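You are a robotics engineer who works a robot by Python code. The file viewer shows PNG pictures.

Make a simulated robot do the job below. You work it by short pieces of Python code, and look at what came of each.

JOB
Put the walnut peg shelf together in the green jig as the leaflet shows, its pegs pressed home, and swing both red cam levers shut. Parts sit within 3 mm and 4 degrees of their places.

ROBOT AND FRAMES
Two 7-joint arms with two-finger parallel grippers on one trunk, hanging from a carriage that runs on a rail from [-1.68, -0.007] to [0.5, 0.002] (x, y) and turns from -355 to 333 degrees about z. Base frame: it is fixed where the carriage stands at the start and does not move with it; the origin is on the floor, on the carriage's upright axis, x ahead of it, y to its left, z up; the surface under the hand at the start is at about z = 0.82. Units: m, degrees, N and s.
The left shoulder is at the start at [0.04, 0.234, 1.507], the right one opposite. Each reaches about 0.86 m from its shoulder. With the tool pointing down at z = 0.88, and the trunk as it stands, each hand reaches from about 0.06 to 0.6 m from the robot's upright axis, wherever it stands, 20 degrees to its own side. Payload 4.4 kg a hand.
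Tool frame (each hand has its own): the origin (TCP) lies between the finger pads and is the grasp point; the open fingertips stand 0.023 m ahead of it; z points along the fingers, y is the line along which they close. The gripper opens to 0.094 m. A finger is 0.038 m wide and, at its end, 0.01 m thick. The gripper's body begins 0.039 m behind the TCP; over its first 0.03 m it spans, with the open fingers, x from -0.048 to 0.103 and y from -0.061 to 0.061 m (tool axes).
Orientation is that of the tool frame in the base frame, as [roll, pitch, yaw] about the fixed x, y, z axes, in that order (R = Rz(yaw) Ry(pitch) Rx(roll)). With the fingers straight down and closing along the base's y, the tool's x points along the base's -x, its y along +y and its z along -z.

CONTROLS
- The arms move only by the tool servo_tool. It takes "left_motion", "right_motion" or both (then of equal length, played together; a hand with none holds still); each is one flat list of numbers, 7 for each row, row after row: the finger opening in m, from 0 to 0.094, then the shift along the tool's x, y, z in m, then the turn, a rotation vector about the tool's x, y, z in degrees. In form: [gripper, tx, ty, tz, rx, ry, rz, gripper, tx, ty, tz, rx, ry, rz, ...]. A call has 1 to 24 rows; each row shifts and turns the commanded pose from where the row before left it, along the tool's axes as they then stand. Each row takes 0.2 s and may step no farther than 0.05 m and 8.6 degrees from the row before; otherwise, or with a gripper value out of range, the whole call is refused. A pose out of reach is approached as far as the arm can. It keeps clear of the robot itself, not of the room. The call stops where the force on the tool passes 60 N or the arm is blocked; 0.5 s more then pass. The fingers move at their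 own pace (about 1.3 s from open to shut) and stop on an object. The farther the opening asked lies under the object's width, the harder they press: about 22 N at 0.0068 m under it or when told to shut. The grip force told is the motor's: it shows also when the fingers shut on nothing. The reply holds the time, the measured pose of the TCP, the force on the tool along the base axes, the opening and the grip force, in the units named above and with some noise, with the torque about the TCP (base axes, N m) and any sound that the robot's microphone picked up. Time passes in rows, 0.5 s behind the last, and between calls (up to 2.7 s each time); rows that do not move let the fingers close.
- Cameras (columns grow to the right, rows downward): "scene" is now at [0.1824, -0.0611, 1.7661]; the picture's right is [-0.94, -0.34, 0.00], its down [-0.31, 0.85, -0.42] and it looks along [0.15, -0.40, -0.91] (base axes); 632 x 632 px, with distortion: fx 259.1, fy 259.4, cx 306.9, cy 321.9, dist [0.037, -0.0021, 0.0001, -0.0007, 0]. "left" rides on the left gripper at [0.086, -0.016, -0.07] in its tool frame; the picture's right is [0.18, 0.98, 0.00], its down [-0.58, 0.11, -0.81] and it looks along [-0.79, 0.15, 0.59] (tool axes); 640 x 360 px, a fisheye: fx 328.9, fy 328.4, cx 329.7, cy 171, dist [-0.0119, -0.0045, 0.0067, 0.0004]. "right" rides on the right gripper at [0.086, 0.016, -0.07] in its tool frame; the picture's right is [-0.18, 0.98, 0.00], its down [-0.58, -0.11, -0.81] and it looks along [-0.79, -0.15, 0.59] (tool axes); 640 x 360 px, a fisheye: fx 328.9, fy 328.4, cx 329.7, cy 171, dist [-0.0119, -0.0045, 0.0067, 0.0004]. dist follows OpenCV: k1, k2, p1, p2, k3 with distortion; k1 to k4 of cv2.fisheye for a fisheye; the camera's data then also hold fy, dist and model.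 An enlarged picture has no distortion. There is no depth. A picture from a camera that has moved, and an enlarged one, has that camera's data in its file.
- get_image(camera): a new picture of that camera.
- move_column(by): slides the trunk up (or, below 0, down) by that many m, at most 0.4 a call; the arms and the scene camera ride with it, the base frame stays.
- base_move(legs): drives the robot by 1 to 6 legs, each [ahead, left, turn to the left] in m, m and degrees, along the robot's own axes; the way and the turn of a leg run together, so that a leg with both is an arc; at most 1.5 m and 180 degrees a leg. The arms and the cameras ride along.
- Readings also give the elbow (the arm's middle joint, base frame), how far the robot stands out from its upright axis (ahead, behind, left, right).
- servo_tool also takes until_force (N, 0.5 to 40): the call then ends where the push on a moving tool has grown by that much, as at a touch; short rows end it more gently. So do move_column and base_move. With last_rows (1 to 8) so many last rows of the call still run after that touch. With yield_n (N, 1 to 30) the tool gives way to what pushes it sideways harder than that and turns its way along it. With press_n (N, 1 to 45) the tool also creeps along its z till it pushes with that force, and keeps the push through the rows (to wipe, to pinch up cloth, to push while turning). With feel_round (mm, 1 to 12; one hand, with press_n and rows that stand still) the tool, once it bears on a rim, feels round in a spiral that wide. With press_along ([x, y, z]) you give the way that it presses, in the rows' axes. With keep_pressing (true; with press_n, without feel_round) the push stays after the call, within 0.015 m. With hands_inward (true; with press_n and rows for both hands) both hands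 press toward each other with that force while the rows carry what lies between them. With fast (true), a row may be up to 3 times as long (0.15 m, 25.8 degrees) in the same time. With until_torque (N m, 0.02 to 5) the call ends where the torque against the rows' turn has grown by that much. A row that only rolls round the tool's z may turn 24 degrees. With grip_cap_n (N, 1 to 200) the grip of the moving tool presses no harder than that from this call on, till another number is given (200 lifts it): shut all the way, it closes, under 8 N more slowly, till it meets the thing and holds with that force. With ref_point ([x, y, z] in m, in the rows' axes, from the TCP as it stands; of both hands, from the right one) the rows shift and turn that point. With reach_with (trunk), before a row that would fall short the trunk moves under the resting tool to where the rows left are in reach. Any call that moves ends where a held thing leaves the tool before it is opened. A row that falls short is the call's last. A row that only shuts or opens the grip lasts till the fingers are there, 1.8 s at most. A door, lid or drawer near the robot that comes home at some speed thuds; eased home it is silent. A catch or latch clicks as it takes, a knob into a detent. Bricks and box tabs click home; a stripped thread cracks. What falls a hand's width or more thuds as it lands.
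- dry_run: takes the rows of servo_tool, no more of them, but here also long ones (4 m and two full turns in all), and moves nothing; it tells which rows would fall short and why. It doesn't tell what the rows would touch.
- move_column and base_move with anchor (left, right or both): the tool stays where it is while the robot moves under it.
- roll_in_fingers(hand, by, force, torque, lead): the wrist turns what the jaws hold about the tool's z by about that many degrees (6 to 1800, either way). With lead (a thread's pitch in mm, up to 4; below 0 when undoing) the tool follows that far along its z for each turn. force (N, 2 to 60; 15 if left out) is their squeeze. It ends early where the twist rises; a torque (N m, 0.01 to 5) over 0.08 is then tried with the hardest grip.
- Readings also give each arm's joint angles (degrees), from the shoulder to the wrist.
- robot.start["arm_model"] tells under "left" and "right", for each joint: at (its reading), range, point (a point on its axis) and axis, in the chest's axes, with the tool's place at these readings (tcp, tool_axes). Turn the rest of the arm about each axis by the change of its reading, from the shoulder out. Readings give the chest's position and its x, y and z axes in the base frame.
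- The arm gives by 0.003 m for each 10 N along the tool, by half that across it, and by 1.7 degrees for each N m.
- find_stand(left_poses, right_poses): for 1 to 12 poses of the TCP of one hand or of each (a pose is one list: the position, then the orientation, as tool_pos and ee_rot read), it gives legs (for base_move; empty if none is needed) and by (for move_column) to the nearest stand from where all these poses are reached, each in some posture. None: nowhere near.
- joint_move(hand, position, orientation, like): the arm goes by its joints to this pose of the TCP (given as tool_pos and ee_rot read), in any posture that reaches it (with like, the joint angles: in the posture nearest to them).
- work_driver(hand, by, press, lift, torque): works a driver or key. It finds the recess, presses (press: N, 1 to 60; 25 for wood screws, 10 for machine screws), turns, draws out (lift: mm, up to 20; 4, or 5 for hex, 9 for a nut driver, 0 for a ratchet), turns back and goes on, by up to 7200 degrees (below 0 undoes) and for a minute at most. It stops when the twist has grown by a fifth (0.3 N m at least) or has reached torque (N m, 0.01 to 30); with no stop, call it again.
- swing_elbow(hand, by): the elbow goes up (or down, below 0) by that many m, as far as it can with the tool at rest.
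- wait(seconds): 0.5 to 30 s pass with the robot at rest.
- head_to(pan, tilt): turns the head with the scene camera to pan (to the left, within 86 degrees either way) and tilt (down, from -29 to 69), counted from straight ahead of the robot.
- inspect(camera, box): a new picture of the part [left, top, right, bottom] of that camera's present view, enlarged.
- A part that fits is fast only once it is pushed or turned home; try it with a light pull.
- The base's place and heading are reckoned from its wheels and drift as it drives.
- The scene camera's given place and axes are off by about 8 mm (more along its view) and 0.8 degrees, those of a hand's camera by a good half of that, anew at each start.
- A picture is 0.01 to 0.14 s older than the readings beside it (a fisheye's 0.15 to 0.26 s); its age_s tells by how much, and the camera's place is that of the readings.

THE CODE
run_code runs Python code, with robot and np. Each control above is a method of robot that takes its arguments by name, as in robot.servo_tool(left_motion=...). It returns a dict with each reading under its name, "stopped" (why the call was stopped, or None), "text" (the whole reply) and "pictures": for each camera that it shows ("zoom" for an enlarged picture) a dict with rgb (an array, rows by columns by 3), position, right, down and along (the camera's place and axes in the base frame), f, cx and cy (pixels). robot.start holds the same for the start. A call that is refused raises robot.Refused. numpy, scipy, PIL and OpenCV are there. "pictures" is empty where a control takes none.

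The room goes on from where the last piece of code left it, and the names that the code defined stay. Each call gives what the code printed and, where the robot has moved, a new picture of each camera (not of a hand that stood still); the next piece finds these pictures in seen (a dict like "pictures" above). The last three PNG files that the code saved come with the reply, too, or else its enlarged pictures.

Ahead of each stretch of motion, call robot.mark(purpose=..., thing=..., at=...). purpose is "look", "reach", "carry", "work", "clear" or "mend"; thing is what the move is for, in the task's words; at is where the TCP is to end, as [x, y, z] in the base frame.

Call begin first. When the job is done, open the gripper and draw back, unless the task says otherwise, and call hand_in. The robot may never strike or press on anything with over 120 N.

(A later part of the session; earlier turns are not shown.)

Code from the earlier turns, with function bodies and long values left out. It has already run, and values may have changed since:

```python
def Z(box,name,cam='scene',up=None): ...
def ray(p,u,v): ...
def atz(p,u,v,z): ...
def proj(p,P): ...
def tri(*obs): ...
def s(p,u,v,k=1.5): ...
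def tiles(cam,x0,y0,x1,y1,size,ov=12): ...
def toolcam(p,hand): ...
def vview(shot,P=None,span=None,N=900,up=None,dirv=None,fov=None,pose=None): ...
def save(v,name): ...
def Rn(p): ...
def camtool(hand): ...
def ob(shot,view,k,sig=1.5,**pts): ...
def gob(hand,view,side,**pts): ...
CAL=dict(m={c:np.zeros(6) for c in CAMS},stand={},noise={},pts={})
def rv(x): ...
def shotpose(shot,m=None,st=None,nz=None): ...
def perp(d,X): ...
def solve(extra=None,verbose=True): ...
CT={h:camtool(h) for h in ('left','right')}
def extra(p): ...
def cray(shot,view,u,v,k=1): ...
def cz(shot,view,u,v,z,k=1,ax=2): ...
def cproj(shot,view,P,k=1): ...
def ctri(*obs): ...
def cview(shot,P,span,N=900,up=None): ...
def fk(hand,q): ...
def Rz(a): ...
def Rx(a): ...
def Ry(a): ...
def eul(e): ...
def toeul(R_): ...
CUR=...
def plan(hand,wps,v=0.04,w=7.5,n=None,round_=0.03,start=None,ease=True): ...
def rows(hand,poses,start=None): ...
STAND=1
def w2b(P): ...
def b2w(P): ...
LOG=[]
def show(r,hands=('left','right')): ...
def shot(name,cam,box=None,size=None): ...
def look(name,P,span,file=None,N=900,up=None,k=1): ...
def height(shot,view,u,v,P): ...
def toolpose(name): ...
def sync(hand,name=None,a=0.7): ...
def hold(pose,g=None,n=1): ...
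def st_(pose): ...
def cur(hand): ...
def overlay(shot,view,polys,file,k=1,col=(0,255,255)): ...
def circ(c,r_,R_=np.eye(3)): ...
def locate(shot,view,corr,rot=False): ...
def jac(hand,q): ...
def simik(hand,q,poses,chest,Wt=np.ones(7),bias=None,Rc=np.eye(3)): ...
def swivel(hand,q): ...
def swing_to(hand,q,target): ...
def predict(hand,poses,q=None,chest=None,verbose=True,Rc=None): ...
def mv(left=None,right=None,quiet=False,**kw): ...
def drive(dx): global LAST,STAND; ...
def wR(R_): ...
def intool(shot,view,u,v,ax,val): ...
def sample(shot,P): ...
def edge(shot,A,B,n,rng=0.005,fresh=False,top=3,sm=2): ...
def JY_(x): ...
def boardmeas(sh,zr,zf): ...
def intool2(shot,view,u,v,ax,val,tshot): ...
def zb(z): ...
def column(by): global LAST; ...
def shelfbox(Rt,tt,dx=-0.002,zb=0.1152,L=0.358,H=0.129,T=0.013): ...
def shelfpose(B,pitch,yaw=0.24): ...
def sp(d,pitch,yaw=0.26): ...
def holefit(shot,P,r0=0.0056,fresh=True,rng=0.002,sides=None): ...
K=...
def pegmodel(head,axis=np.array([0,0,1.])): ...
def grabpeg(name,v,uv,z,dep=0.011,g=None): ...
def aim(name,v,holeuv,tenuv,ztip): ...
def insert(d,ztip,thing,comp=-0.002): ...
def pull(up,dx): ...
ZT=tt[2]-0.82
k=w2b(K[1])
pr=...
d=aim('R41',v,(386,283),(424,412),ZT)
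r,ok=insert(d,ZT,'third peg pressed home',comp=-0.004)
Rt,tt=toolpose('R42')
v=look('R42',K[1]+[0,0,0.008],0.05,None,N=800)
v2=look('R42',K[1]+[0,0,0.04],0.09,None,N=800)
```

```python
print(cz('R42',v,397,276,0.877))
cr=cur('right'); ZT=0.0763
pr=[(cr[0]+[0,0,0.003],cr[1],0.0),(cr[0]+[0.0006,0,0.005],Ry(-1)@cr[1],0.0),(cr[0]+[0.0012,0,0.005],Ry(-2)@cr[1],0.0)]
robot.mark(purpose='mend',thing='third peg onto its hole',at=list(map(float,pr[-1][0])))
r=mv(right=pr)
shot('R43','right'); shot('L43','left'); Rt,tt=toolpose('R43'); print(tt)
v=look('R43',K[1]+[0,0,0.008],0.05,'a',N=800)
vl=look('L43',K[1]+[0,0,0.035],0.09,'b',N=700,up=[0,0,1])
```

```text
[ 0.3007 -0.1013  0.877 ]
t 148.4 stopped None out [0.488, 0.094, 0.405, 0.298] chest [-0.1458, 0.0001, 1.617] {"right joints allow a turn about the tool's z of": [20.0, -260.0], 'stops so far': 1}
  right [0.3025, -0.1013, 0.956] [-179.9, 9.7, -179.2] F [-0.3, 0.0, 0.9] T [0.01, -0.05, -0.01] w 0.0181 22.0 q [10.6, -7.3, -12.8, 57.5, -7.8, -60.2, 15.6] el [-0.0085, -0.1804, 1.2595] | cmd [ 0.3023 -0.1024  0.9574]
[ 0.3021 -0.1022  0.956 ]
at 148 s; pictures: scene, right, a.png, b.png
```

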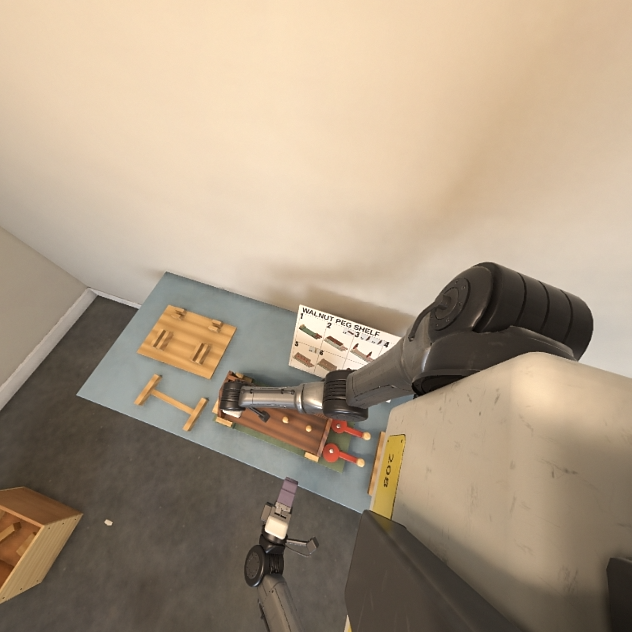

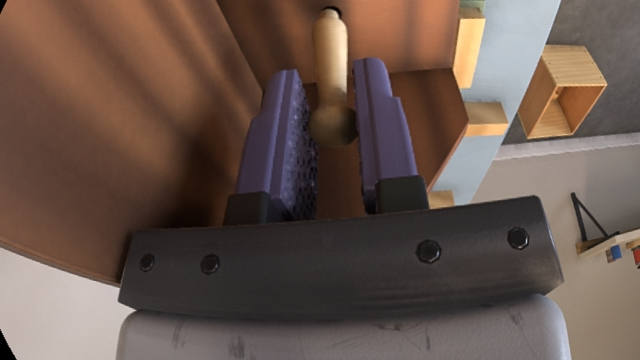

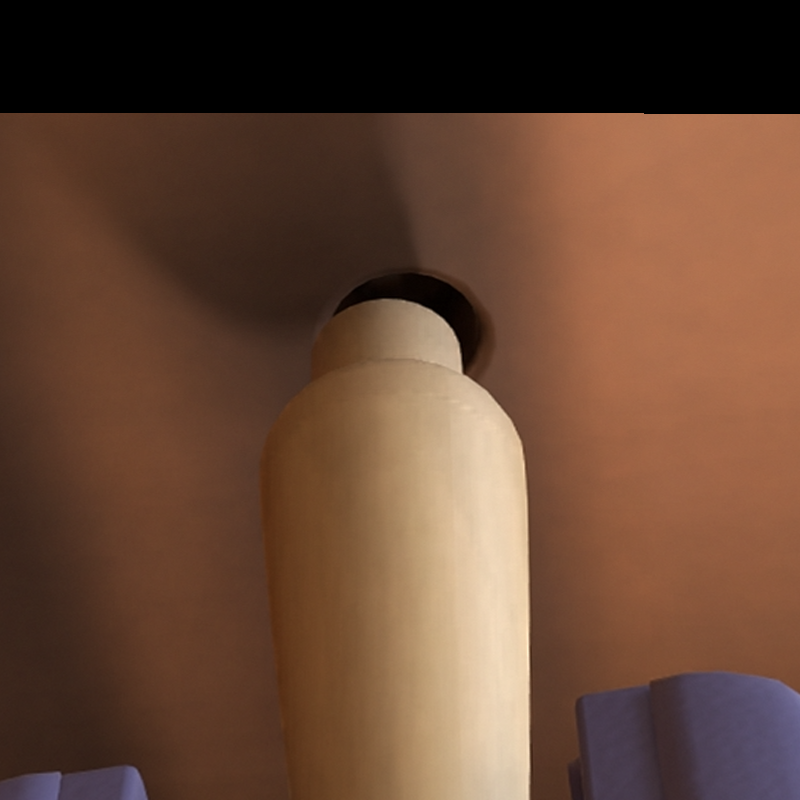

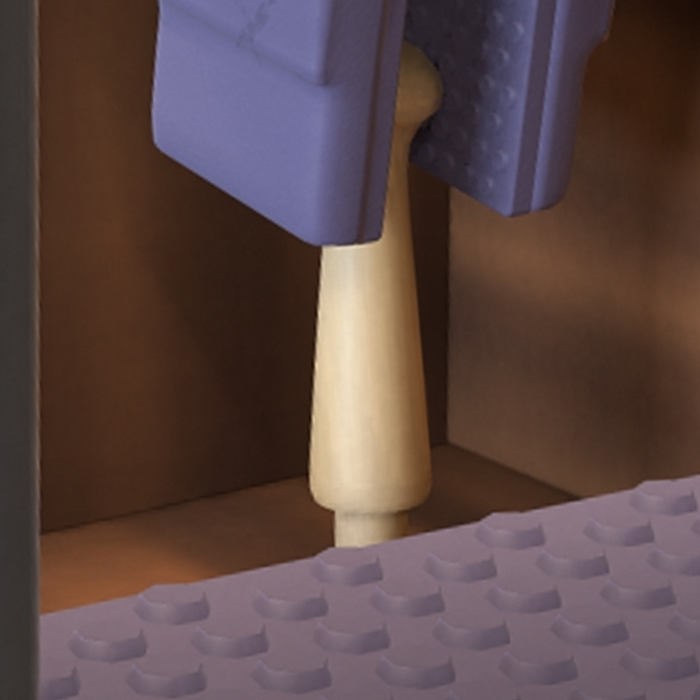

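```python
ZT=0.0761
d=aim('R43',v,(406,336),(387,357),ZT)
cr=cur('right'); top=cr[0]+d
pr=[(cr[0]+d*[1,1,0.2],cr[1],0.0),(cr[0]+d*[1,1,0.4],cr[1],0.0)]
pr+=plan('right',[(top+[0,0,-0.0125],None,None)],start=st_(pr[-1]),n=9,ease=False)
robot.mark(purpose='work',thing='third peg pressed home',at=list(map(float,top-[0,0,0.0105])))
r=mv(right=pr,until_force=6)
shot('R44','right'); Rt,tt=toolpose('R44'); depth=0.876+ZT-tt[2]; print('depth',depth,tt)
CUR['right']['p'][:2]=top[:2]; CUR['right']['R']=cr[1]
if depth>0.0032:
    cr=cur('right')
    pr=plan('right',[(cr[0]+[-0.0035,0,-(0.0105-depth)-0.0085],None,None)],n=7,ease=False); pr+=hold(pr[-1],n=1)
    r=mv(right=pr,until_force=35)
shot('R45','right'); shot('L45','left'); Rt,tt=toolpose('R45'); print(tt,'shoulder above board',tt[2]-ZT+0.0105-0.876)
vl=look('L45',K[1]+[0,0,0.035],0.09,'b',N=700,up=[0,0,1]); v=look('R45',K[1]+[0,0,0.008],0.05,'c',N=600)
```

```text
hole [ 0.3062 -0.1016  0.876 ] tenon [ 0.3041 -0.1026  0.8809] in tool [ 0.0108 -0.0003  0.0743] d [ 0.0021  0.001  -0.0049]
t 150.8 stopped stopped in row 9 (right hand): the force on the tool changed by as much as was asked; the commanded pose now lies on the row's line, as far along as the tool got out [0.49, 0.095, 0.405, 0.299] chest [-0.1458, 0.0001, 1.6169] {"right joints allow a turn about the tool's z of": [20.0, -260.0], 'stops so far': 1, 'stopped in row 9 (right hand)': "the force on the tool changed by as much as was asked; the commanded pose now lies on the row's line, as far along as the tool got"}
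  right [0.3045, -0.1, 0.9469] [180.0, 9.7, -179.2] F [0.7, 1.4, -1.2] T [0.04, -0.04, -0.02] w 0.0181 22.2 q [11.9, -7.5, -12.7, 53.8, -7.8, -57.9, 15.9] el [0.0004, -0.1804, 1.2591] | cmd [ 0.3045 -0.1     0.9469]
depth 0.005867067129437631 [ 0.3042 -0.1015  0.9462]
t 152.6 stopped None out [0.49, 0.094, 0.404, 0.299] chest [-0.1453, 0.0, 1.617] {"right joints allow a turn about the tool's z of": [20.0, -250.0], 'heard': 'snap', 'stops so far': 1}
  right [0.3042, -0.0989, 0.9398] [180.0, 10.3, -179.2] F [0.7, 0.5, 11.9] T [0.03, -0.09, -0.02] w 0.0181 21.7 q [12.4, -7.6, -12.7, 51.8, -8.1, -55.8, 16.4] el [0.0007, -0.1809, 1.2638] | cmd [ 0.3009 -0.1014  0.9338]
[ 0.3045 -0.0999  0.9401] shoulder above board -0.0015454663364032895
at 153 s; pictures: scene, right, a.png, b.png, c.png
```

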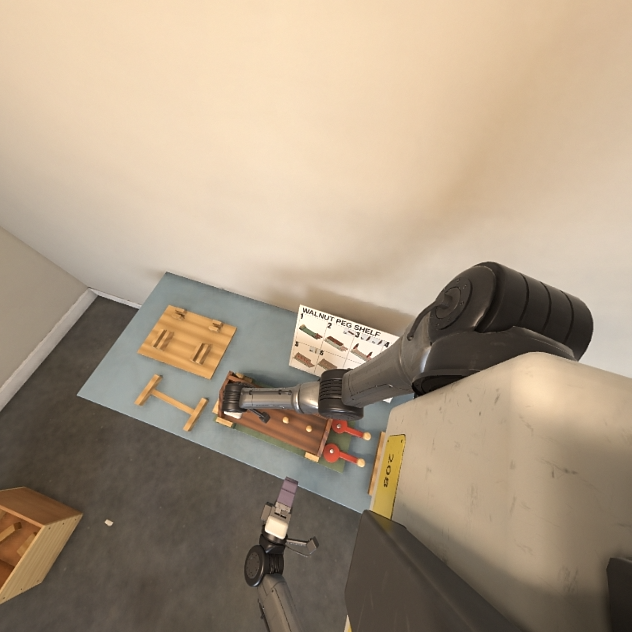

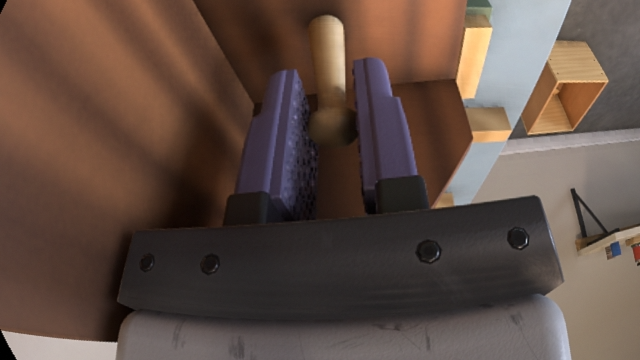

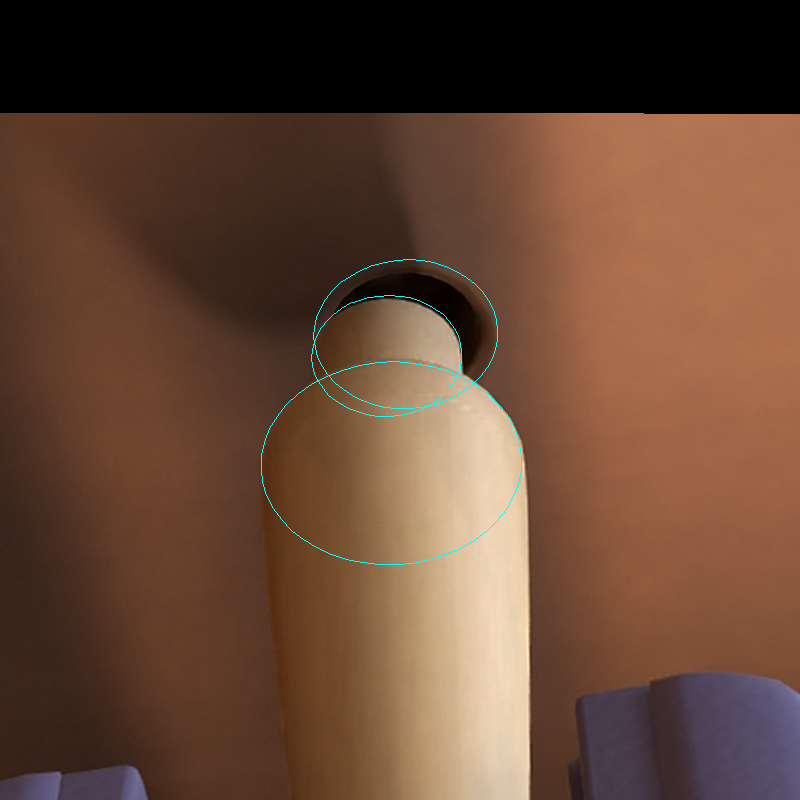

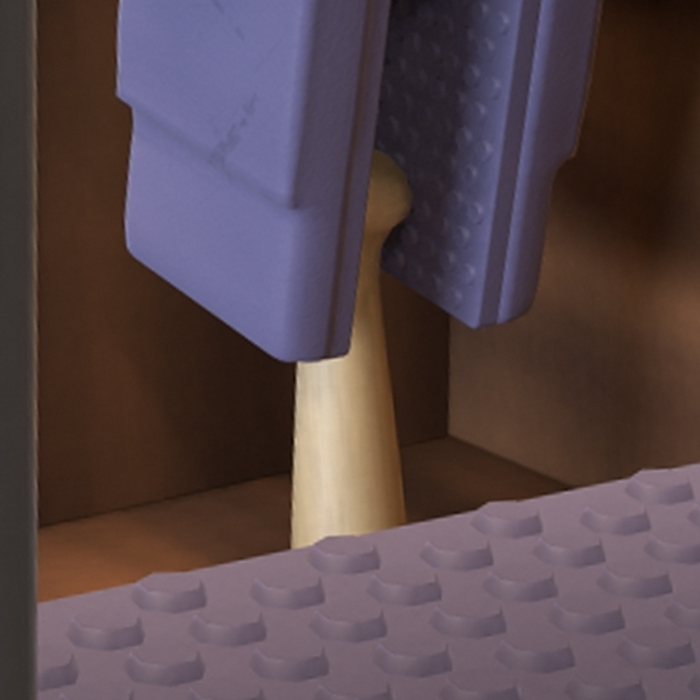

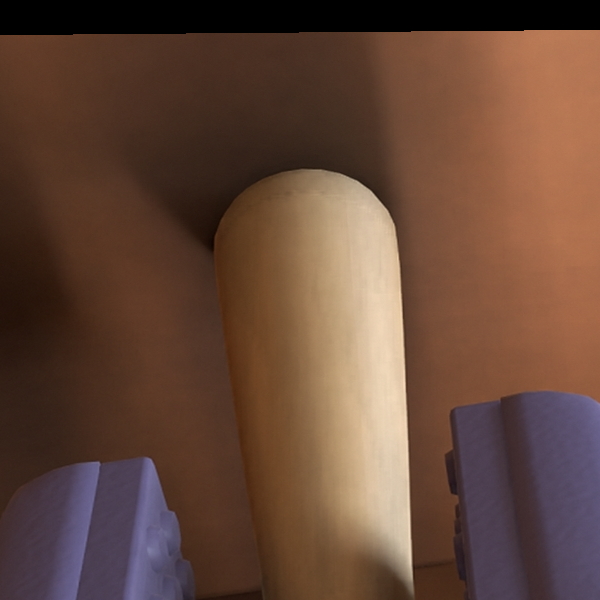

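```python
r=pull(0.0085,0.003)
```

```text
t 153.9 stopped None out [0.489, 0.095, 0.405, 0.299] chest [-0.1459, 0.0002, 1.617] {'left_mean force': [0.1, -0.37, -0.12], 'right_mean force': [1.17, 0.62, -6.01], "right joints allow a turn about the tool's z of": [20.0, -260.0], 'stops so far': 1}
  right [0.3038, -0.1005, 0.9401] [180.0, 9.7, -179.2] F [0.9, 1.0, -6.9] T [0.05, -0.04, 0.0] w 0.0181 22.1 q [12.5, -7.6, -12.6, 51.9, -7.8, -56.5, 16.1] el [0.0021, -0.182, 1.2632] | cmd [ 0.3039 -0.1014  0.9423]
at 154 s; pictures: scene
```

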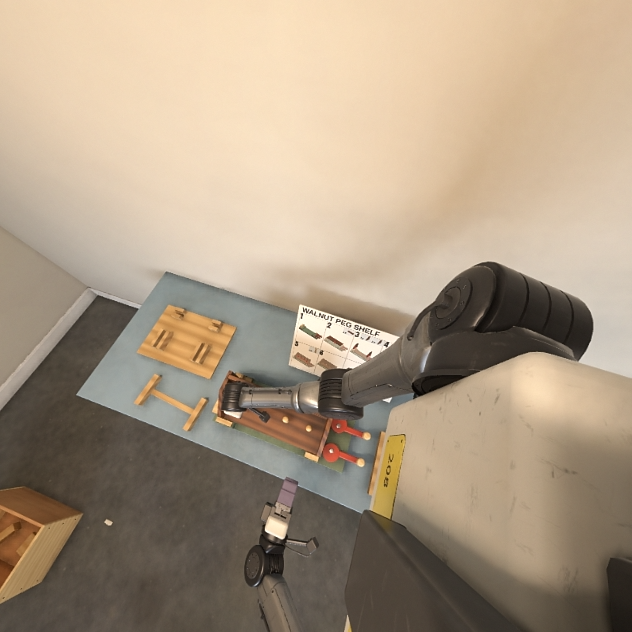

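```python
cr=cur('right'); p1=cr[0]+[-0.0005,0,-0.0025]
P2=np.array([-0.0709,-0.2124,0.885]); RV=Ry(9.7)@cr[1]; RV=Rz(-0.45)@RV; print(toeul(RV))
pr=[(p1,cr[1],0.0),(p1,cr[1],0.033)]
pr+=plan('right',[(p1+[-0.008,0.001,0.07],None,None),(p1+[-0.03,0,0.125],None,None),(w2b(P2+[-0.005,0,0.18]),RV,None),(w2b(P2+[0,0,0.055]),None,None)],start=st_(pr[-1]),v=0.038,round_=0.025)
predict('right',pr); print(np.array([x[0] for x in pr]))
robot.mark(purpose='reach',thing='fourth peg, behind the jig',at=list(map(float,w2b(P2+[0,0,0.012]))))
r=mv(right=pr)
shot('R46','right'); shot('S46','scene'); shot('L46','left')
v=look('R46',P2+[0,0.01,-0.01],0.11,None,N=800); overlay('R46',v,pegmodel(P2)[:2],'a'); print(toolpose('R46')[1],cproj('R46',v,P2))
va=look('S46',[0.18,-0.11,0.94],0.5,None,N=1000,up=[0,-1,0],k=3); overlay('S46',va,[pegmodel(K[i]+[0,0,0.0545])[0] for i in (1,3,4)],'b')
print(holefit('S46',K[2]))
```

```text
[179.9654   0.2101 179.985 ]
right elbow ymin -0.274 zmin 1.244 end [-0.3197 -0.2659  1.3081] q [-39.   6. -10.  96.  -2. -56.  12.] margin [ 18.  15. 133.  22. 155.  30. 155.] sw 11
[[ 0.3034 -0.1014  0.9398]
 [ 0.3034 -0.1014  0.9398]
 [ 0.3013 -0.1011  0.9582]
 [ 0.2968 -0.1006  0.9951]
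 [ 0.287  -0.1007  1.0307]
 [ 0.2694 -0.1032  1.0592]
 [ 0.2374 -0.1127  1.0648]
 [ 0.2019 -0.1239  1.0648]
 [ 0.1665 -0.1351  1.0648]
 [ 0.131  -0.1463  1.0649]
 [ 0.0955 -0.1575  1.0649]
 [ 0.06   -0.1687  1.0649]
 [ 0.0245 -0.1799  1.0649]
 [-0.011  -0.1911  1.065 ]
 [-0.0464 -0.2023  1.065 ]
 [-0.0723 -0.2106  1.0554]
 [-0.0744 -0.2117  1.0218]
 [-0.0729 -0.2117  0.9846]
 [-0.0717 -0.2117  0.9549]
 [-0.0712 -0.2117  0.94  ]]
t 158.7 stopped None out [0.251, 0.25, 0.405, 0.327] chest [-0.1458, 0.0, 1.6171] {"right joints allow a turn about the tool's z of": [40.0, -300.0], 'stops so far': 1}
  right [-0.0714, -0.2142, 0.9422] [179.9, 0.4, -179.7] F [0.3, -0.3, 0.4] T [-0.02, 0.03, -0.01] w 0.033 0.0 q [-39.4, 5.9, -9.7, 96.1, -2.0, -56.1, 11.4] el [-0.3246, -0.2654, 1.3095] | cmd [-0.0712 -0.2117  0.94  ]
[-0.0714 -0.2147  0.9418] [[327.4933 448.4816]]
(array([ 0.2213, -0.103 ,  0.876 ]), np.float64(0.005323490824012502))
at 159 s; pictures: scene, right, a.png, b.png
```

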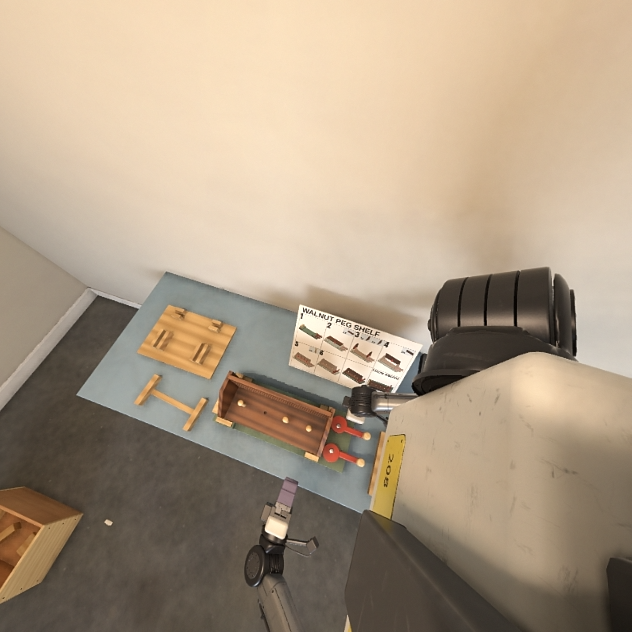

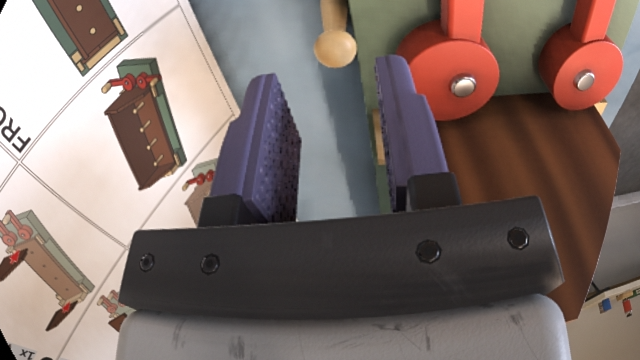

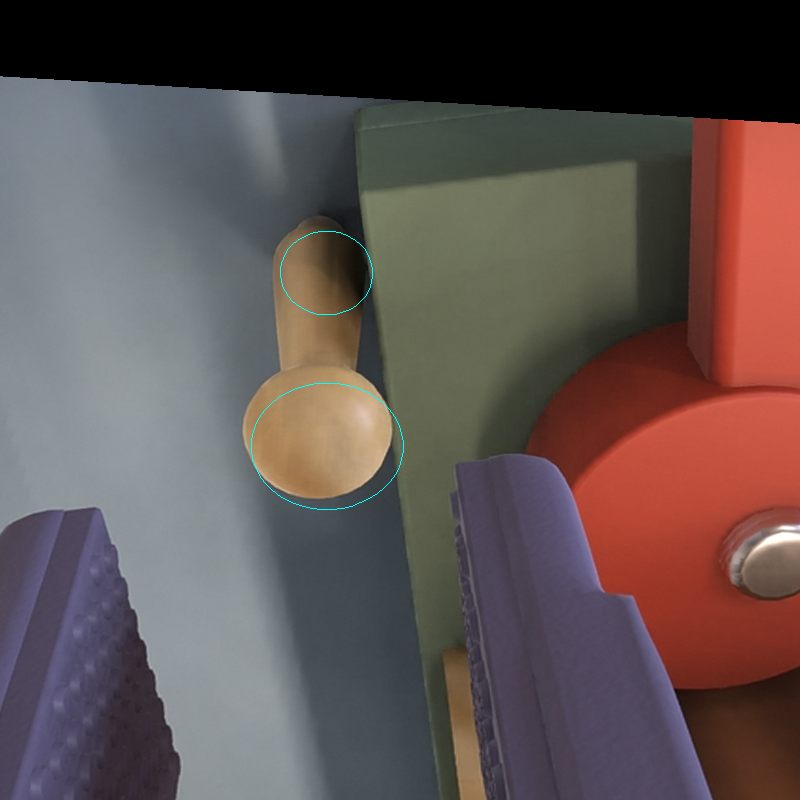

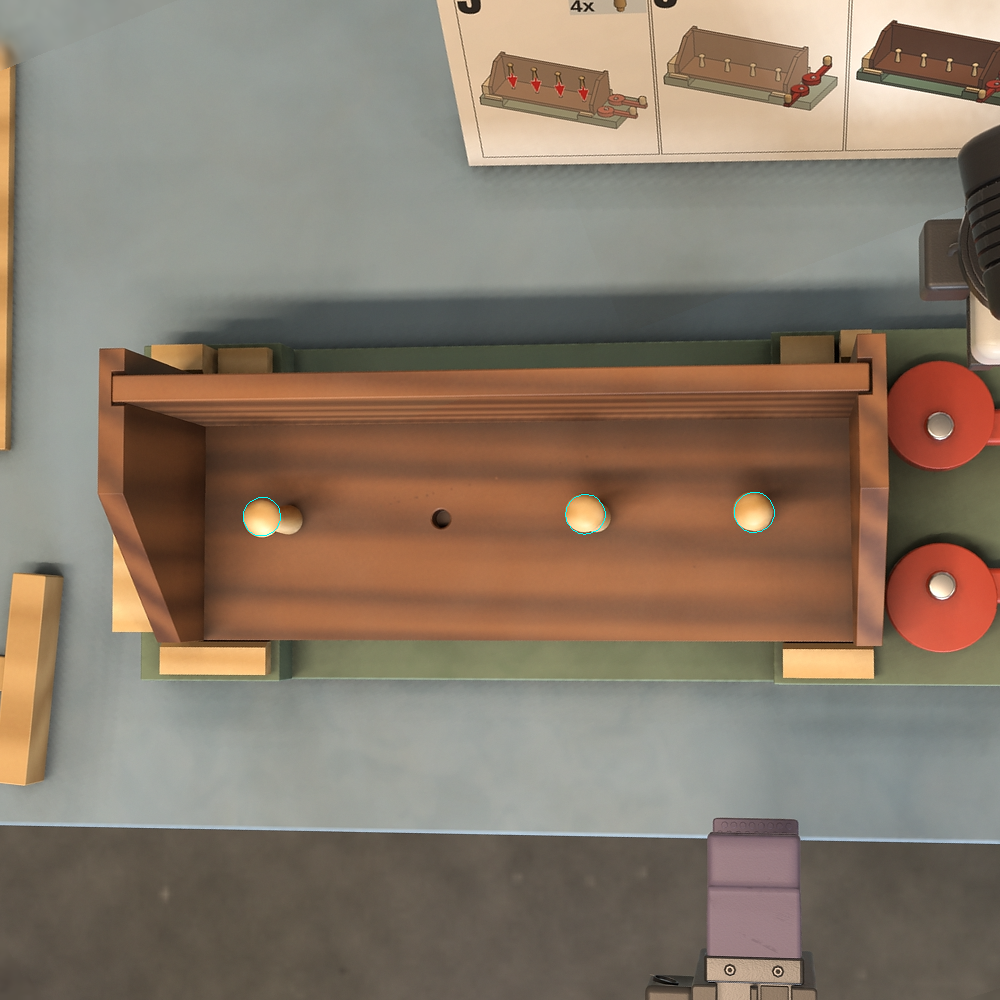

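```python
r,hd=grabpeg('R46',v,(317.5,431),0.885,dep=0.012)
assert r['stopped'] is None and 0.016<r['right_width']<0.021
shot('R47','right'); Rt,tt=toolpose('R47'); ZT=tt[2]-0.82; print(tt,'ztip',ZT)
v47=look('R47',hd+[0,0,-0.025],0.09,None,N=700); overlay('R47',v47,pegmodel(hd),'c')
sync('right','R47',0.6); cr=cur('right'); K[2]=np.array([0.2213,-0.103,0.876]); k=w2b(K[2])
pr=plan('right',[(cr[0]+[0,-0.004,0.11],None,None),([-0.03,-0.21,1.108],None,None),([0.16,-0.115,1.108],None,None),([k[0],k[1]+0.001,1.05],None,None),([k[0],k[1]+0.0003,0.963],None,None)],v=0.036,round_=0.03)
predict('right',pr); print(np.array([x[0] for x in pr]))
robot.mark(purpose='carry',thing='fourth peg to the free hole',at=[float(k[0]),float(k[1]),0.942])
r=mv(right=pr)
shot('R48','right'); shot('L48','left'); Rt,tt=toolpose('R48'); print(tt)
v=look('R48',K[2]+[0,0,0.012],0.05,'a',N=800)
vl=look('L48',K[2]+[0,0,0.04],0.14,'b',N=800,up=[0,0,1])
```

```text
head [-0.0738 -0.2133  0.885 ] move [-0.0025  0.0014 -0.0448]
t 161.1 stopped None out [0.251, 0.227, 0.405, 0.32] chest [-0.1458, 0.0, 1.617] {'left_mean force': [-0.22, -0.12, 0.07], 'right_mean force': [-0.3, 0.07, -0.03], "right joints allow a turn about the tool's z of": [40.0, -310.0], 'stops so far': 1}
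  right [-0.0725, -0.2111, 0.8963] [179.9, 0.3, -179.8] F [-0.2, -0.6, 0.9] T [0.01, 0.01, -0.04] w 0.0185 22.2 q [-34.9, 4.9, -10.0, 84.6, -2.3, -49.2, 11.6] el [-0.2981, -0.2601, 1.2937] | cmd [-0.0736 -0.2103  0.8952]
[-0.0726 -0.2117  0.8963] ztip 0.07626087370306378
right elbow ymin -0.274 zmin 1.245 end [-0.0719 -0.1845  1.2464] q [  1.  -7. -14.  71.  -7. -73.  15.] margin [ 20.  16. 131.  16. 156.  16. 157.] sw 8
[[-0.0732 -0.2113  0.9129]
 [-0.0732 -0.2125  0.9472]
 [-0.0731 -0.2138  0.9813]
 [-0.068  -0.214   1.0145]
 [-0.0561 -0.2128  1.0463]
 [-0.0428 -0.2114  1.0778]
 [-0.0253 -0.2066  1.1017]
 [ 0.0019 -0.1941  1.108 ]
 [ 0.0325 -0.1788  1.108 ]
 [ 0.0631 -0.1634  1.108 ]
 [ 0.0937 -0.1481  1.108 ]
 [ 0.1243 -0.1328  1.108 ]
 [ 0.1541 -0.1189  1.1046]
 [ 0.1805 -0.1105  1.0886]
 [ 0.2046 -0.1051  1.0652]
 [ 0.2191 -0.102   1.0374]
 [ 0.2211 -0.1018  1.0041]
 [ 0.2211 -0.102   0.9767]
 [ 0.2211 -0.1021  0.963 ]]
t 165.3 stopped None out [0.415, 0.095, 0.404, 0.298] chest [-0.1458, 0.0, 1.617] {"right joints allow a turn about the tool's z of": [20.0, -270.0], 'stops so far': 1}
  right [0.2211, -0.1027, 0.9617] [179.9, 0.3, -179.8] F [0.2, -0.1, -0.2] T [0.02, 0.01, 0.0] w 0.0185 22.2 q [0.7, -6.5, -13.6, 71.1, -6.5, -73.1, 14.7] el [-0.0729, -0.1851, 1.2477] | cmd [ 0.2211 -0.1021  0.963 ]
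[ 0.2214 -0.1035  0.9618]
at 165 s; pictures: scene, right, c.png, a.png, b.png
```

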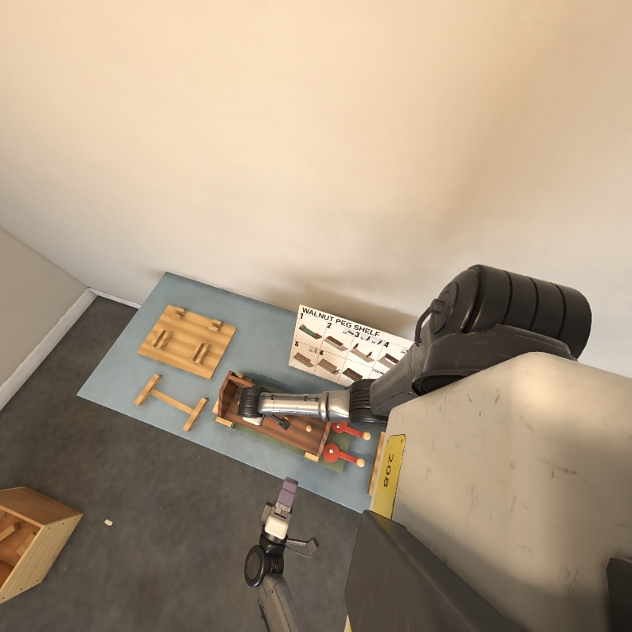

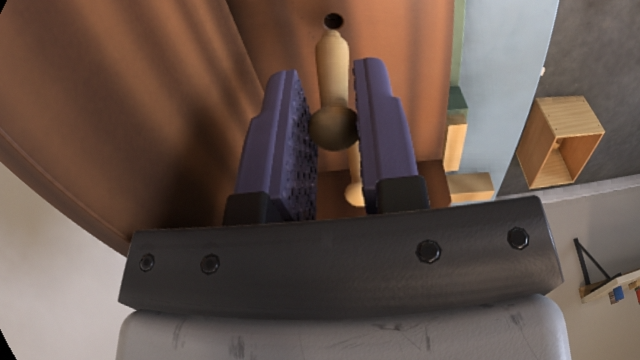

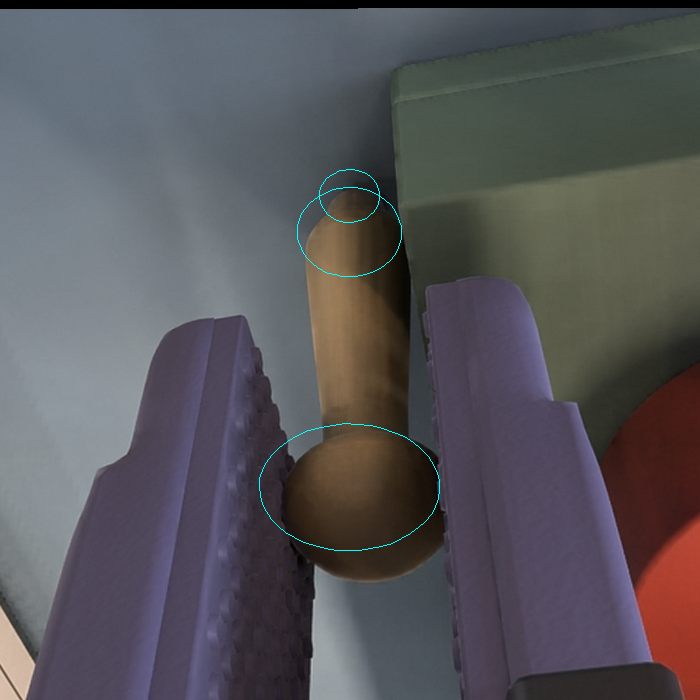

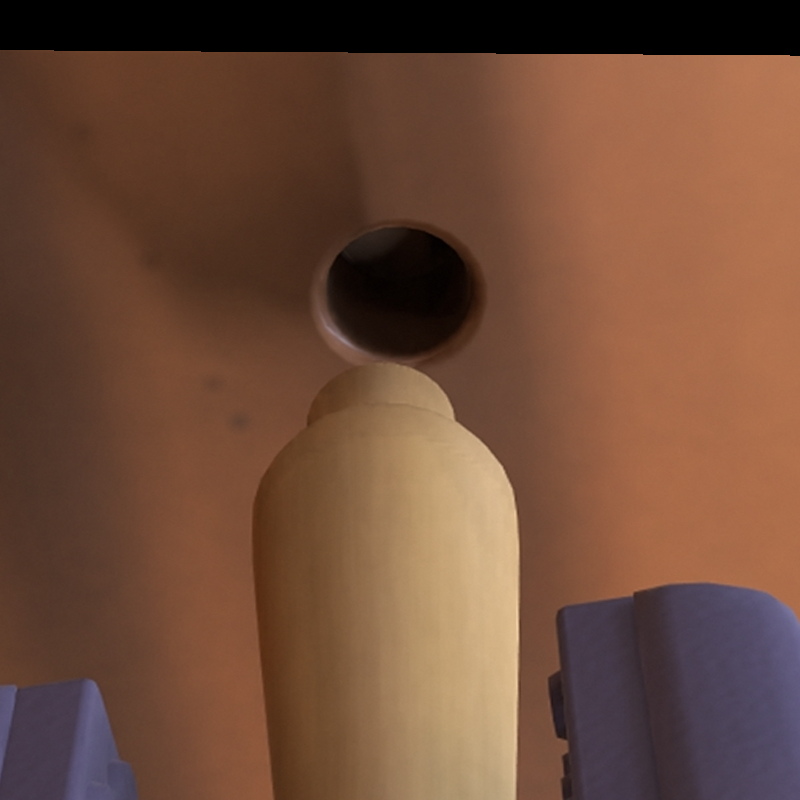

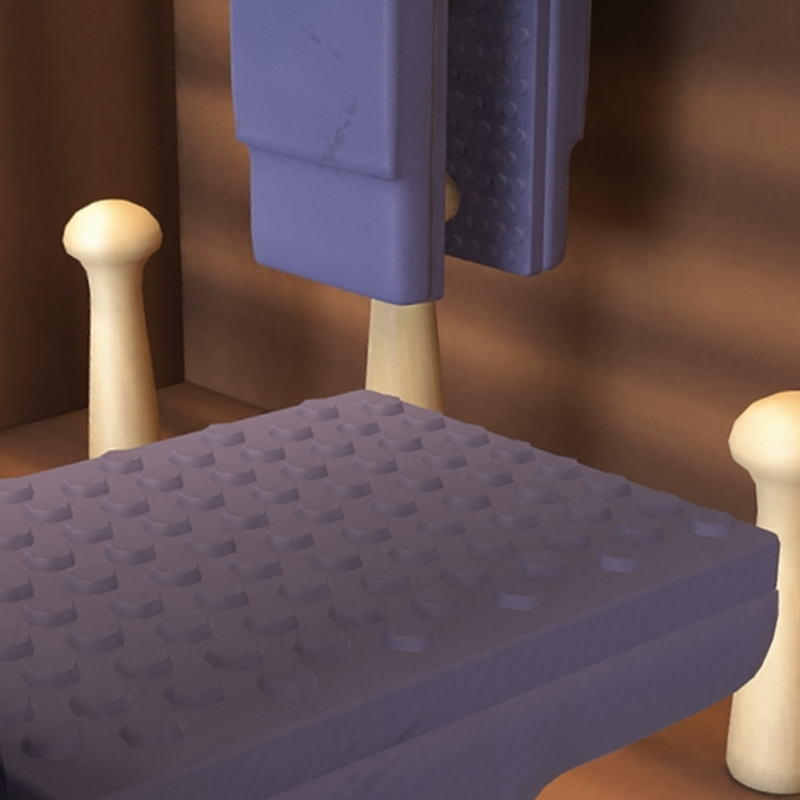

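```python
d=aim('R48',v,(398,294),(381,426),ZT)
print(d, ZT, CUR['right'])
```

```text
hole [ 0.2203 -0.1028  0.876 ] tenon [ 0.2238 -0.1046  0.8866] in tool [-0.0018 -0.0013  0.0753] d [-0.0036  0.0018 -0.0106]
[-0.0036  0.0018 -0.0096] 0.07626087370306378 {'p': array([ 0.2211, -0.1021,  0.963 ]), 'R': array([[-1.    , -0.002 ,  0.0046],
       [-0.002 ,  1.    ,  0.0013],
       [-0.0046,  0.0013, -1.    ]]), 'g': 0.0}
at 165 s; pictures: a.png
```

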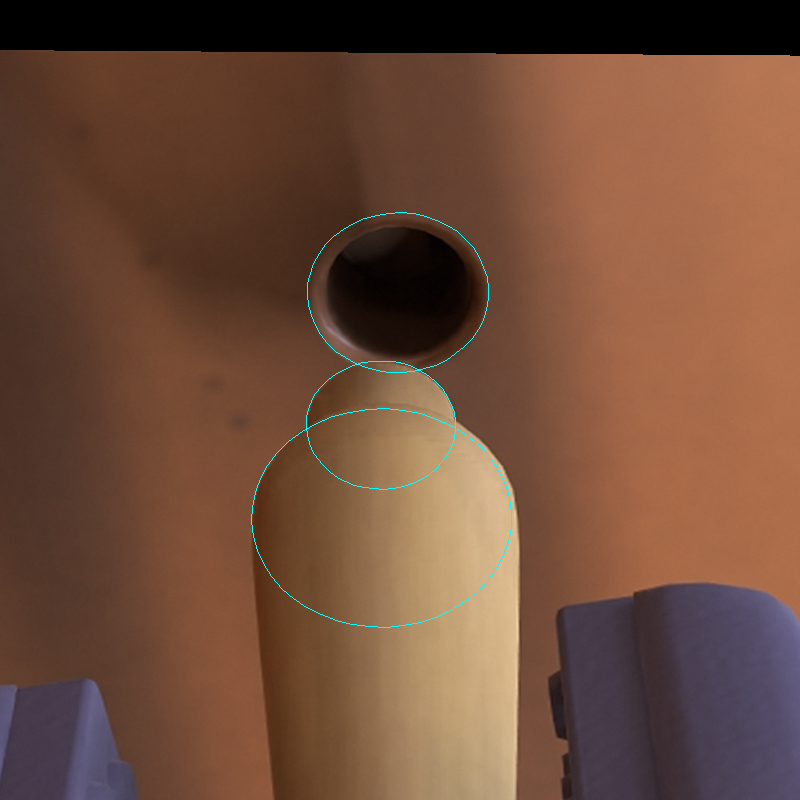

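```python
cr=cur('right'); tgt=cr[0]+[-0.0032,0.0017,-0.0058]
pr=plan('right',[(tgt,None,None)],n=2,ease=False)
robot.mark(purpose='carry',thing='fourth peg',at=list(map(float,tgt)))
r=mv(right=pr)
shot('R49','right'); v=look('R49',np.array(K[2])+[0,0,0.003],0.05,'a')
print(toolpose('R49')[1])
```

```text
t 166.1 stopped None out [0.412, 0.094, 0.405, 0.298] chest [-0.1458, 0.0001, 1.617] {"right joints allow a turn about the tool's z of": [20.0, -270.0], 'stops so far': 1}
  right [0.2186, -0.1016, 0.9577] [-180.0, 0.4, -179.6] F [0.3, 0.6, 1.2] T [-0.01, 0.04, 0.01] w 0.0185 21.7 q [0.6, -6.7, -13.7, 70.2, -6.7, -72.2, 15.0] el [-0.0732, -0.1855, 1.2455] | cmd [ 0.2179 -0.1004  0.9572]
[ 0.2177 -0.1026  0.9572]
at 166 s; pictures: scene, right, a.png
```

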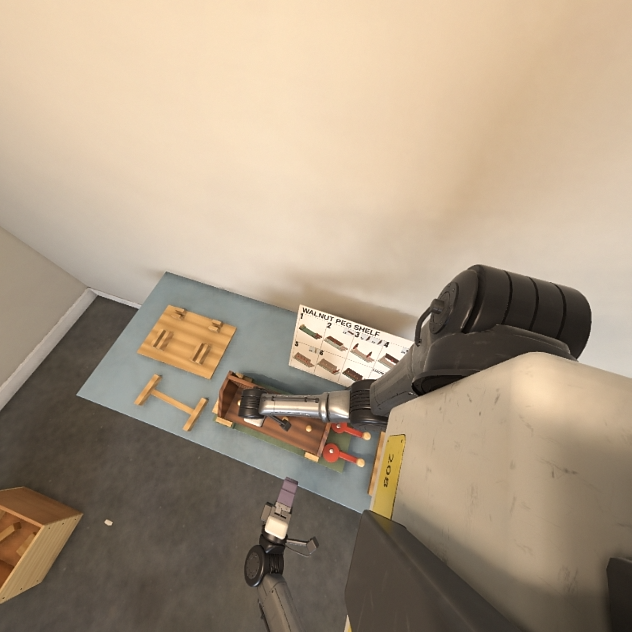

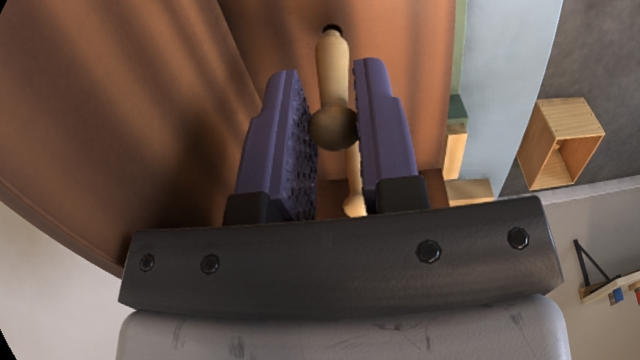

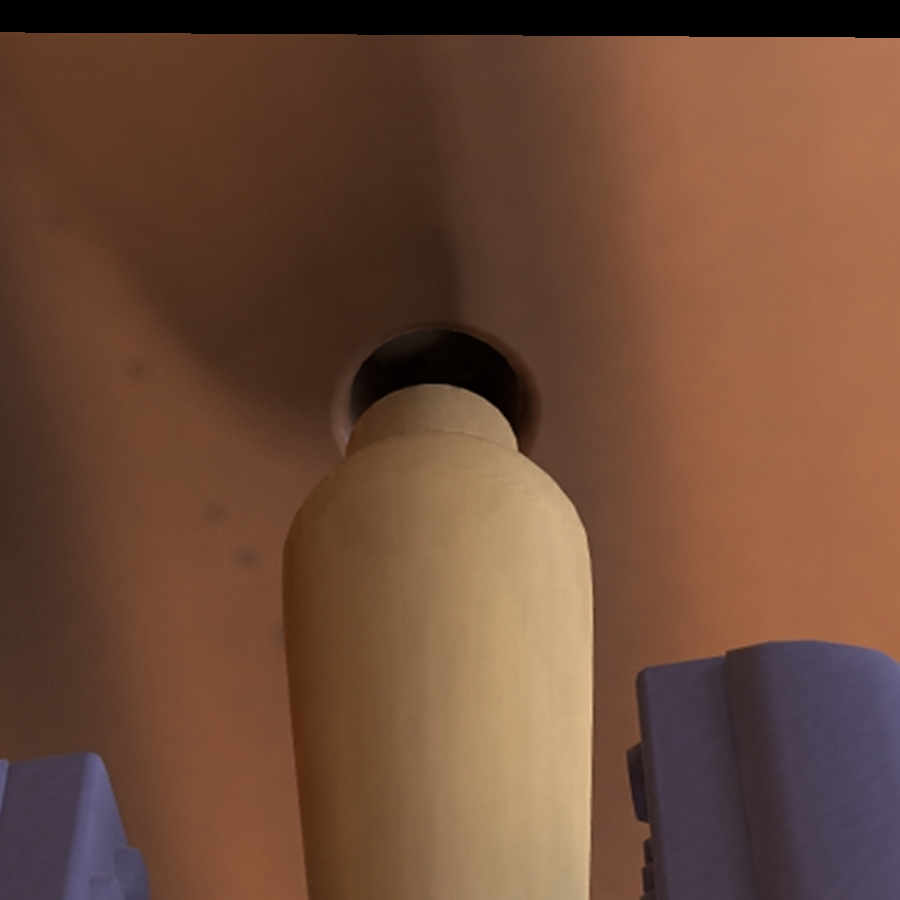

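```python
d=aim('R49',v,(436,411),(432,458),0.0758); print(d)
```

```text
hole [ 0.2204 -0.1036  0.876 ] tenon [ 0.2197 -0.1037  0.8824] in tool [-0.0015 -0.0012  0.0748] d [ 0.0008  0.0001 -0.0064]
[ 0.0008  0.0001 -0.0054]
at 166 s; pictures: a.png
```

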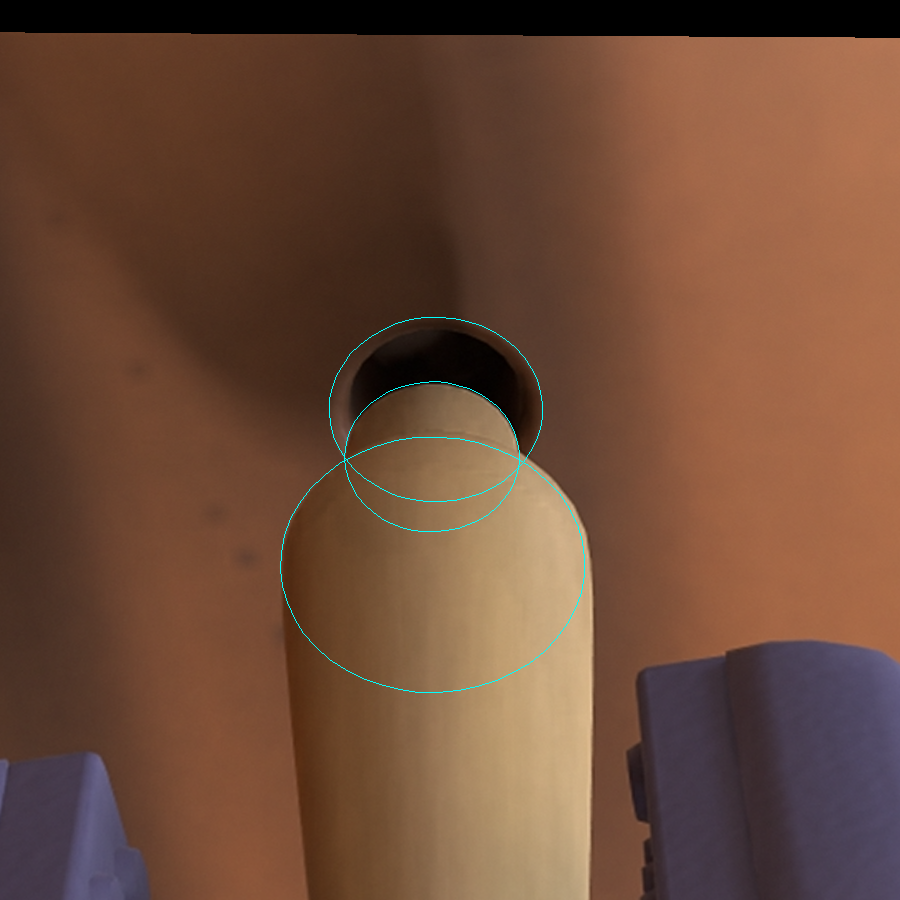

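```python
ztip=0.0760
cr=cur('right'); top=cr[0]+[0.0005,0.0001,-0.0054]
pr=plan('right',[(top+[0,0,-0.0125],None,None)],n=9,ease=False)
robot.mark(purpose='work',thing='fourth peg pressed home',at=list(map(float,top-[0,0,0.0105])))
r=mv(right=pr,until_force=8)
p=robot.get_image(camera='right')['pictures']['right']; z=(r['right_tool_pos'][2]+(np.array(p['position'])-eul(r['right_ee_rot'])@CT['right'][1])[2])/2
depth=0.876+ztip-z; print('tenon depth',depth)
CUR['right']['p'][:2]=top[:2]; CUR['right']['R']=cr[1]
if depth>=0.0032:
    cr=cur('right')
    pr=plan('right',[(cr[0]+[-0.0025,0,-(0.0105-depth)-0.0085],None,None)],n=7,ease=False); pr+=hold(pr[-1],n=1)
    r=mv(right=pr,until_force=35)
shot('R50','right'); v=look('R50',np.array(K[2])+[0,0,0.003],0.05,'a')
print(toolpose('R50')[1])
```

```text
t 167.7 stopped stopped in row 6 (right hand): the force on the tool changed by as much as was asked; the commanded pose now lies on the row's line, as far along as the tool got out [0.412, 0.094, 0.405, 0.298] chest [-0.1457, 0.0001, 1.617] {"right joints allow a turn about the tool's z of": [20.0, -260.0], 'stops so far': 1, 'stopped in row 6 (right hand)': "the force on the tool changed by as much as was asked; the commanded pose now lies on the row's line, as far along as the tool got"}
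  right [0.2184, -0.1012, 0.9518] [179.9, 0.3, -179.7] F [0.6, 0.5, 1.0] T [0.04, 0.02, 0.01] w 0.0185 22.3 q [1.0, -6.7, -13.6, 68.8, -6.6, -71.1, 15.1] el [-0.0697, -0.1858, 1.245] | cmd [ 0.2184 -0.1012  0.9518]
tenon depth 0.0007377593157524842
[ 0.2188 -0.1013  0.9513]
at 168 s; pictures: scene, right, a.png
```

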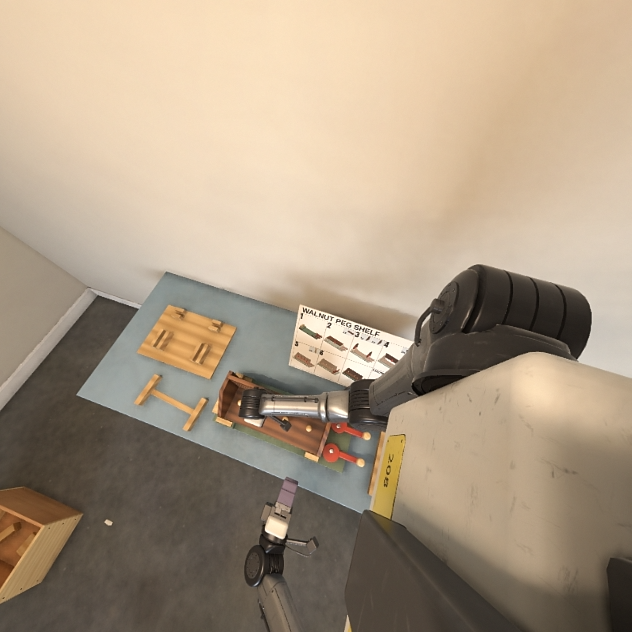

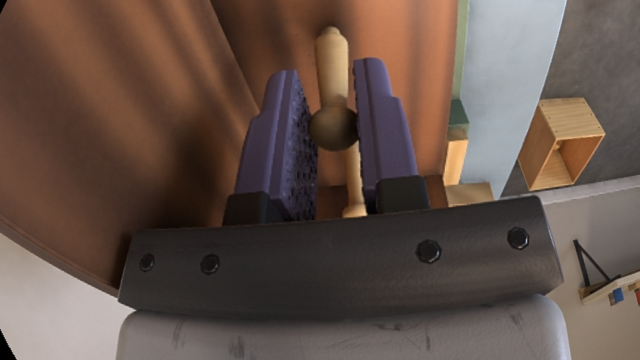

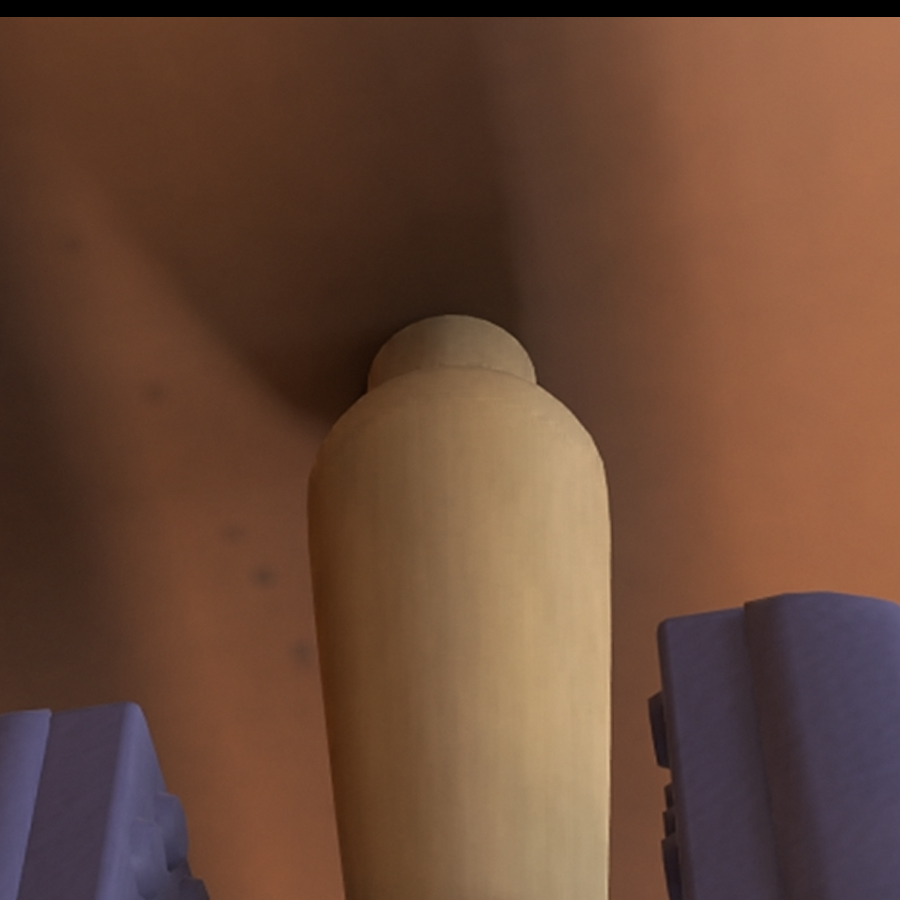

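```python
shot('L50','left'); vl=look('L50',np.array(K[2])+[0,0,0.008],0.06,'b',up=[0,0,1])
v49=cview('R49',np.array(K[2])+[0,0,0.003],0.05,900,None)
a=np.array([cz('R49',v49,*q,0.876) for q in [(215,513),(245,558),(135,369)]]); b=np.array([cz('R50',v,*q,0.876) for q in [(232,532),(263,577),(153,389)]])
h=cz('R49',v49,436,412,0.876)+(b-a).mean(0); print('hole',h, b-a)
t_=cz('R50',v,452,390,0.8765); print('tenon',t_, h-t_)
Rt,tt=toolpose('R50'); print(Rt.T@(t_-tt))
overlay('R50',v,[circ(h,0.006),circ(t_,0.00475)],'a')
```

```text
hole [ 0.222 -0.103  0.876] [[0.0015 0.0006 0.    ]
 [0.0015 0.0006 0.    ]
 [0.0014 0.0007 0.    ]]
tenon [ 0.219  -0.1024  0.8765] [ 0.003  -0.0005 -0.0005]
[ 0.0002 -0.0013  0.0748]
at 168 s; pictures: b.png, a.png
```

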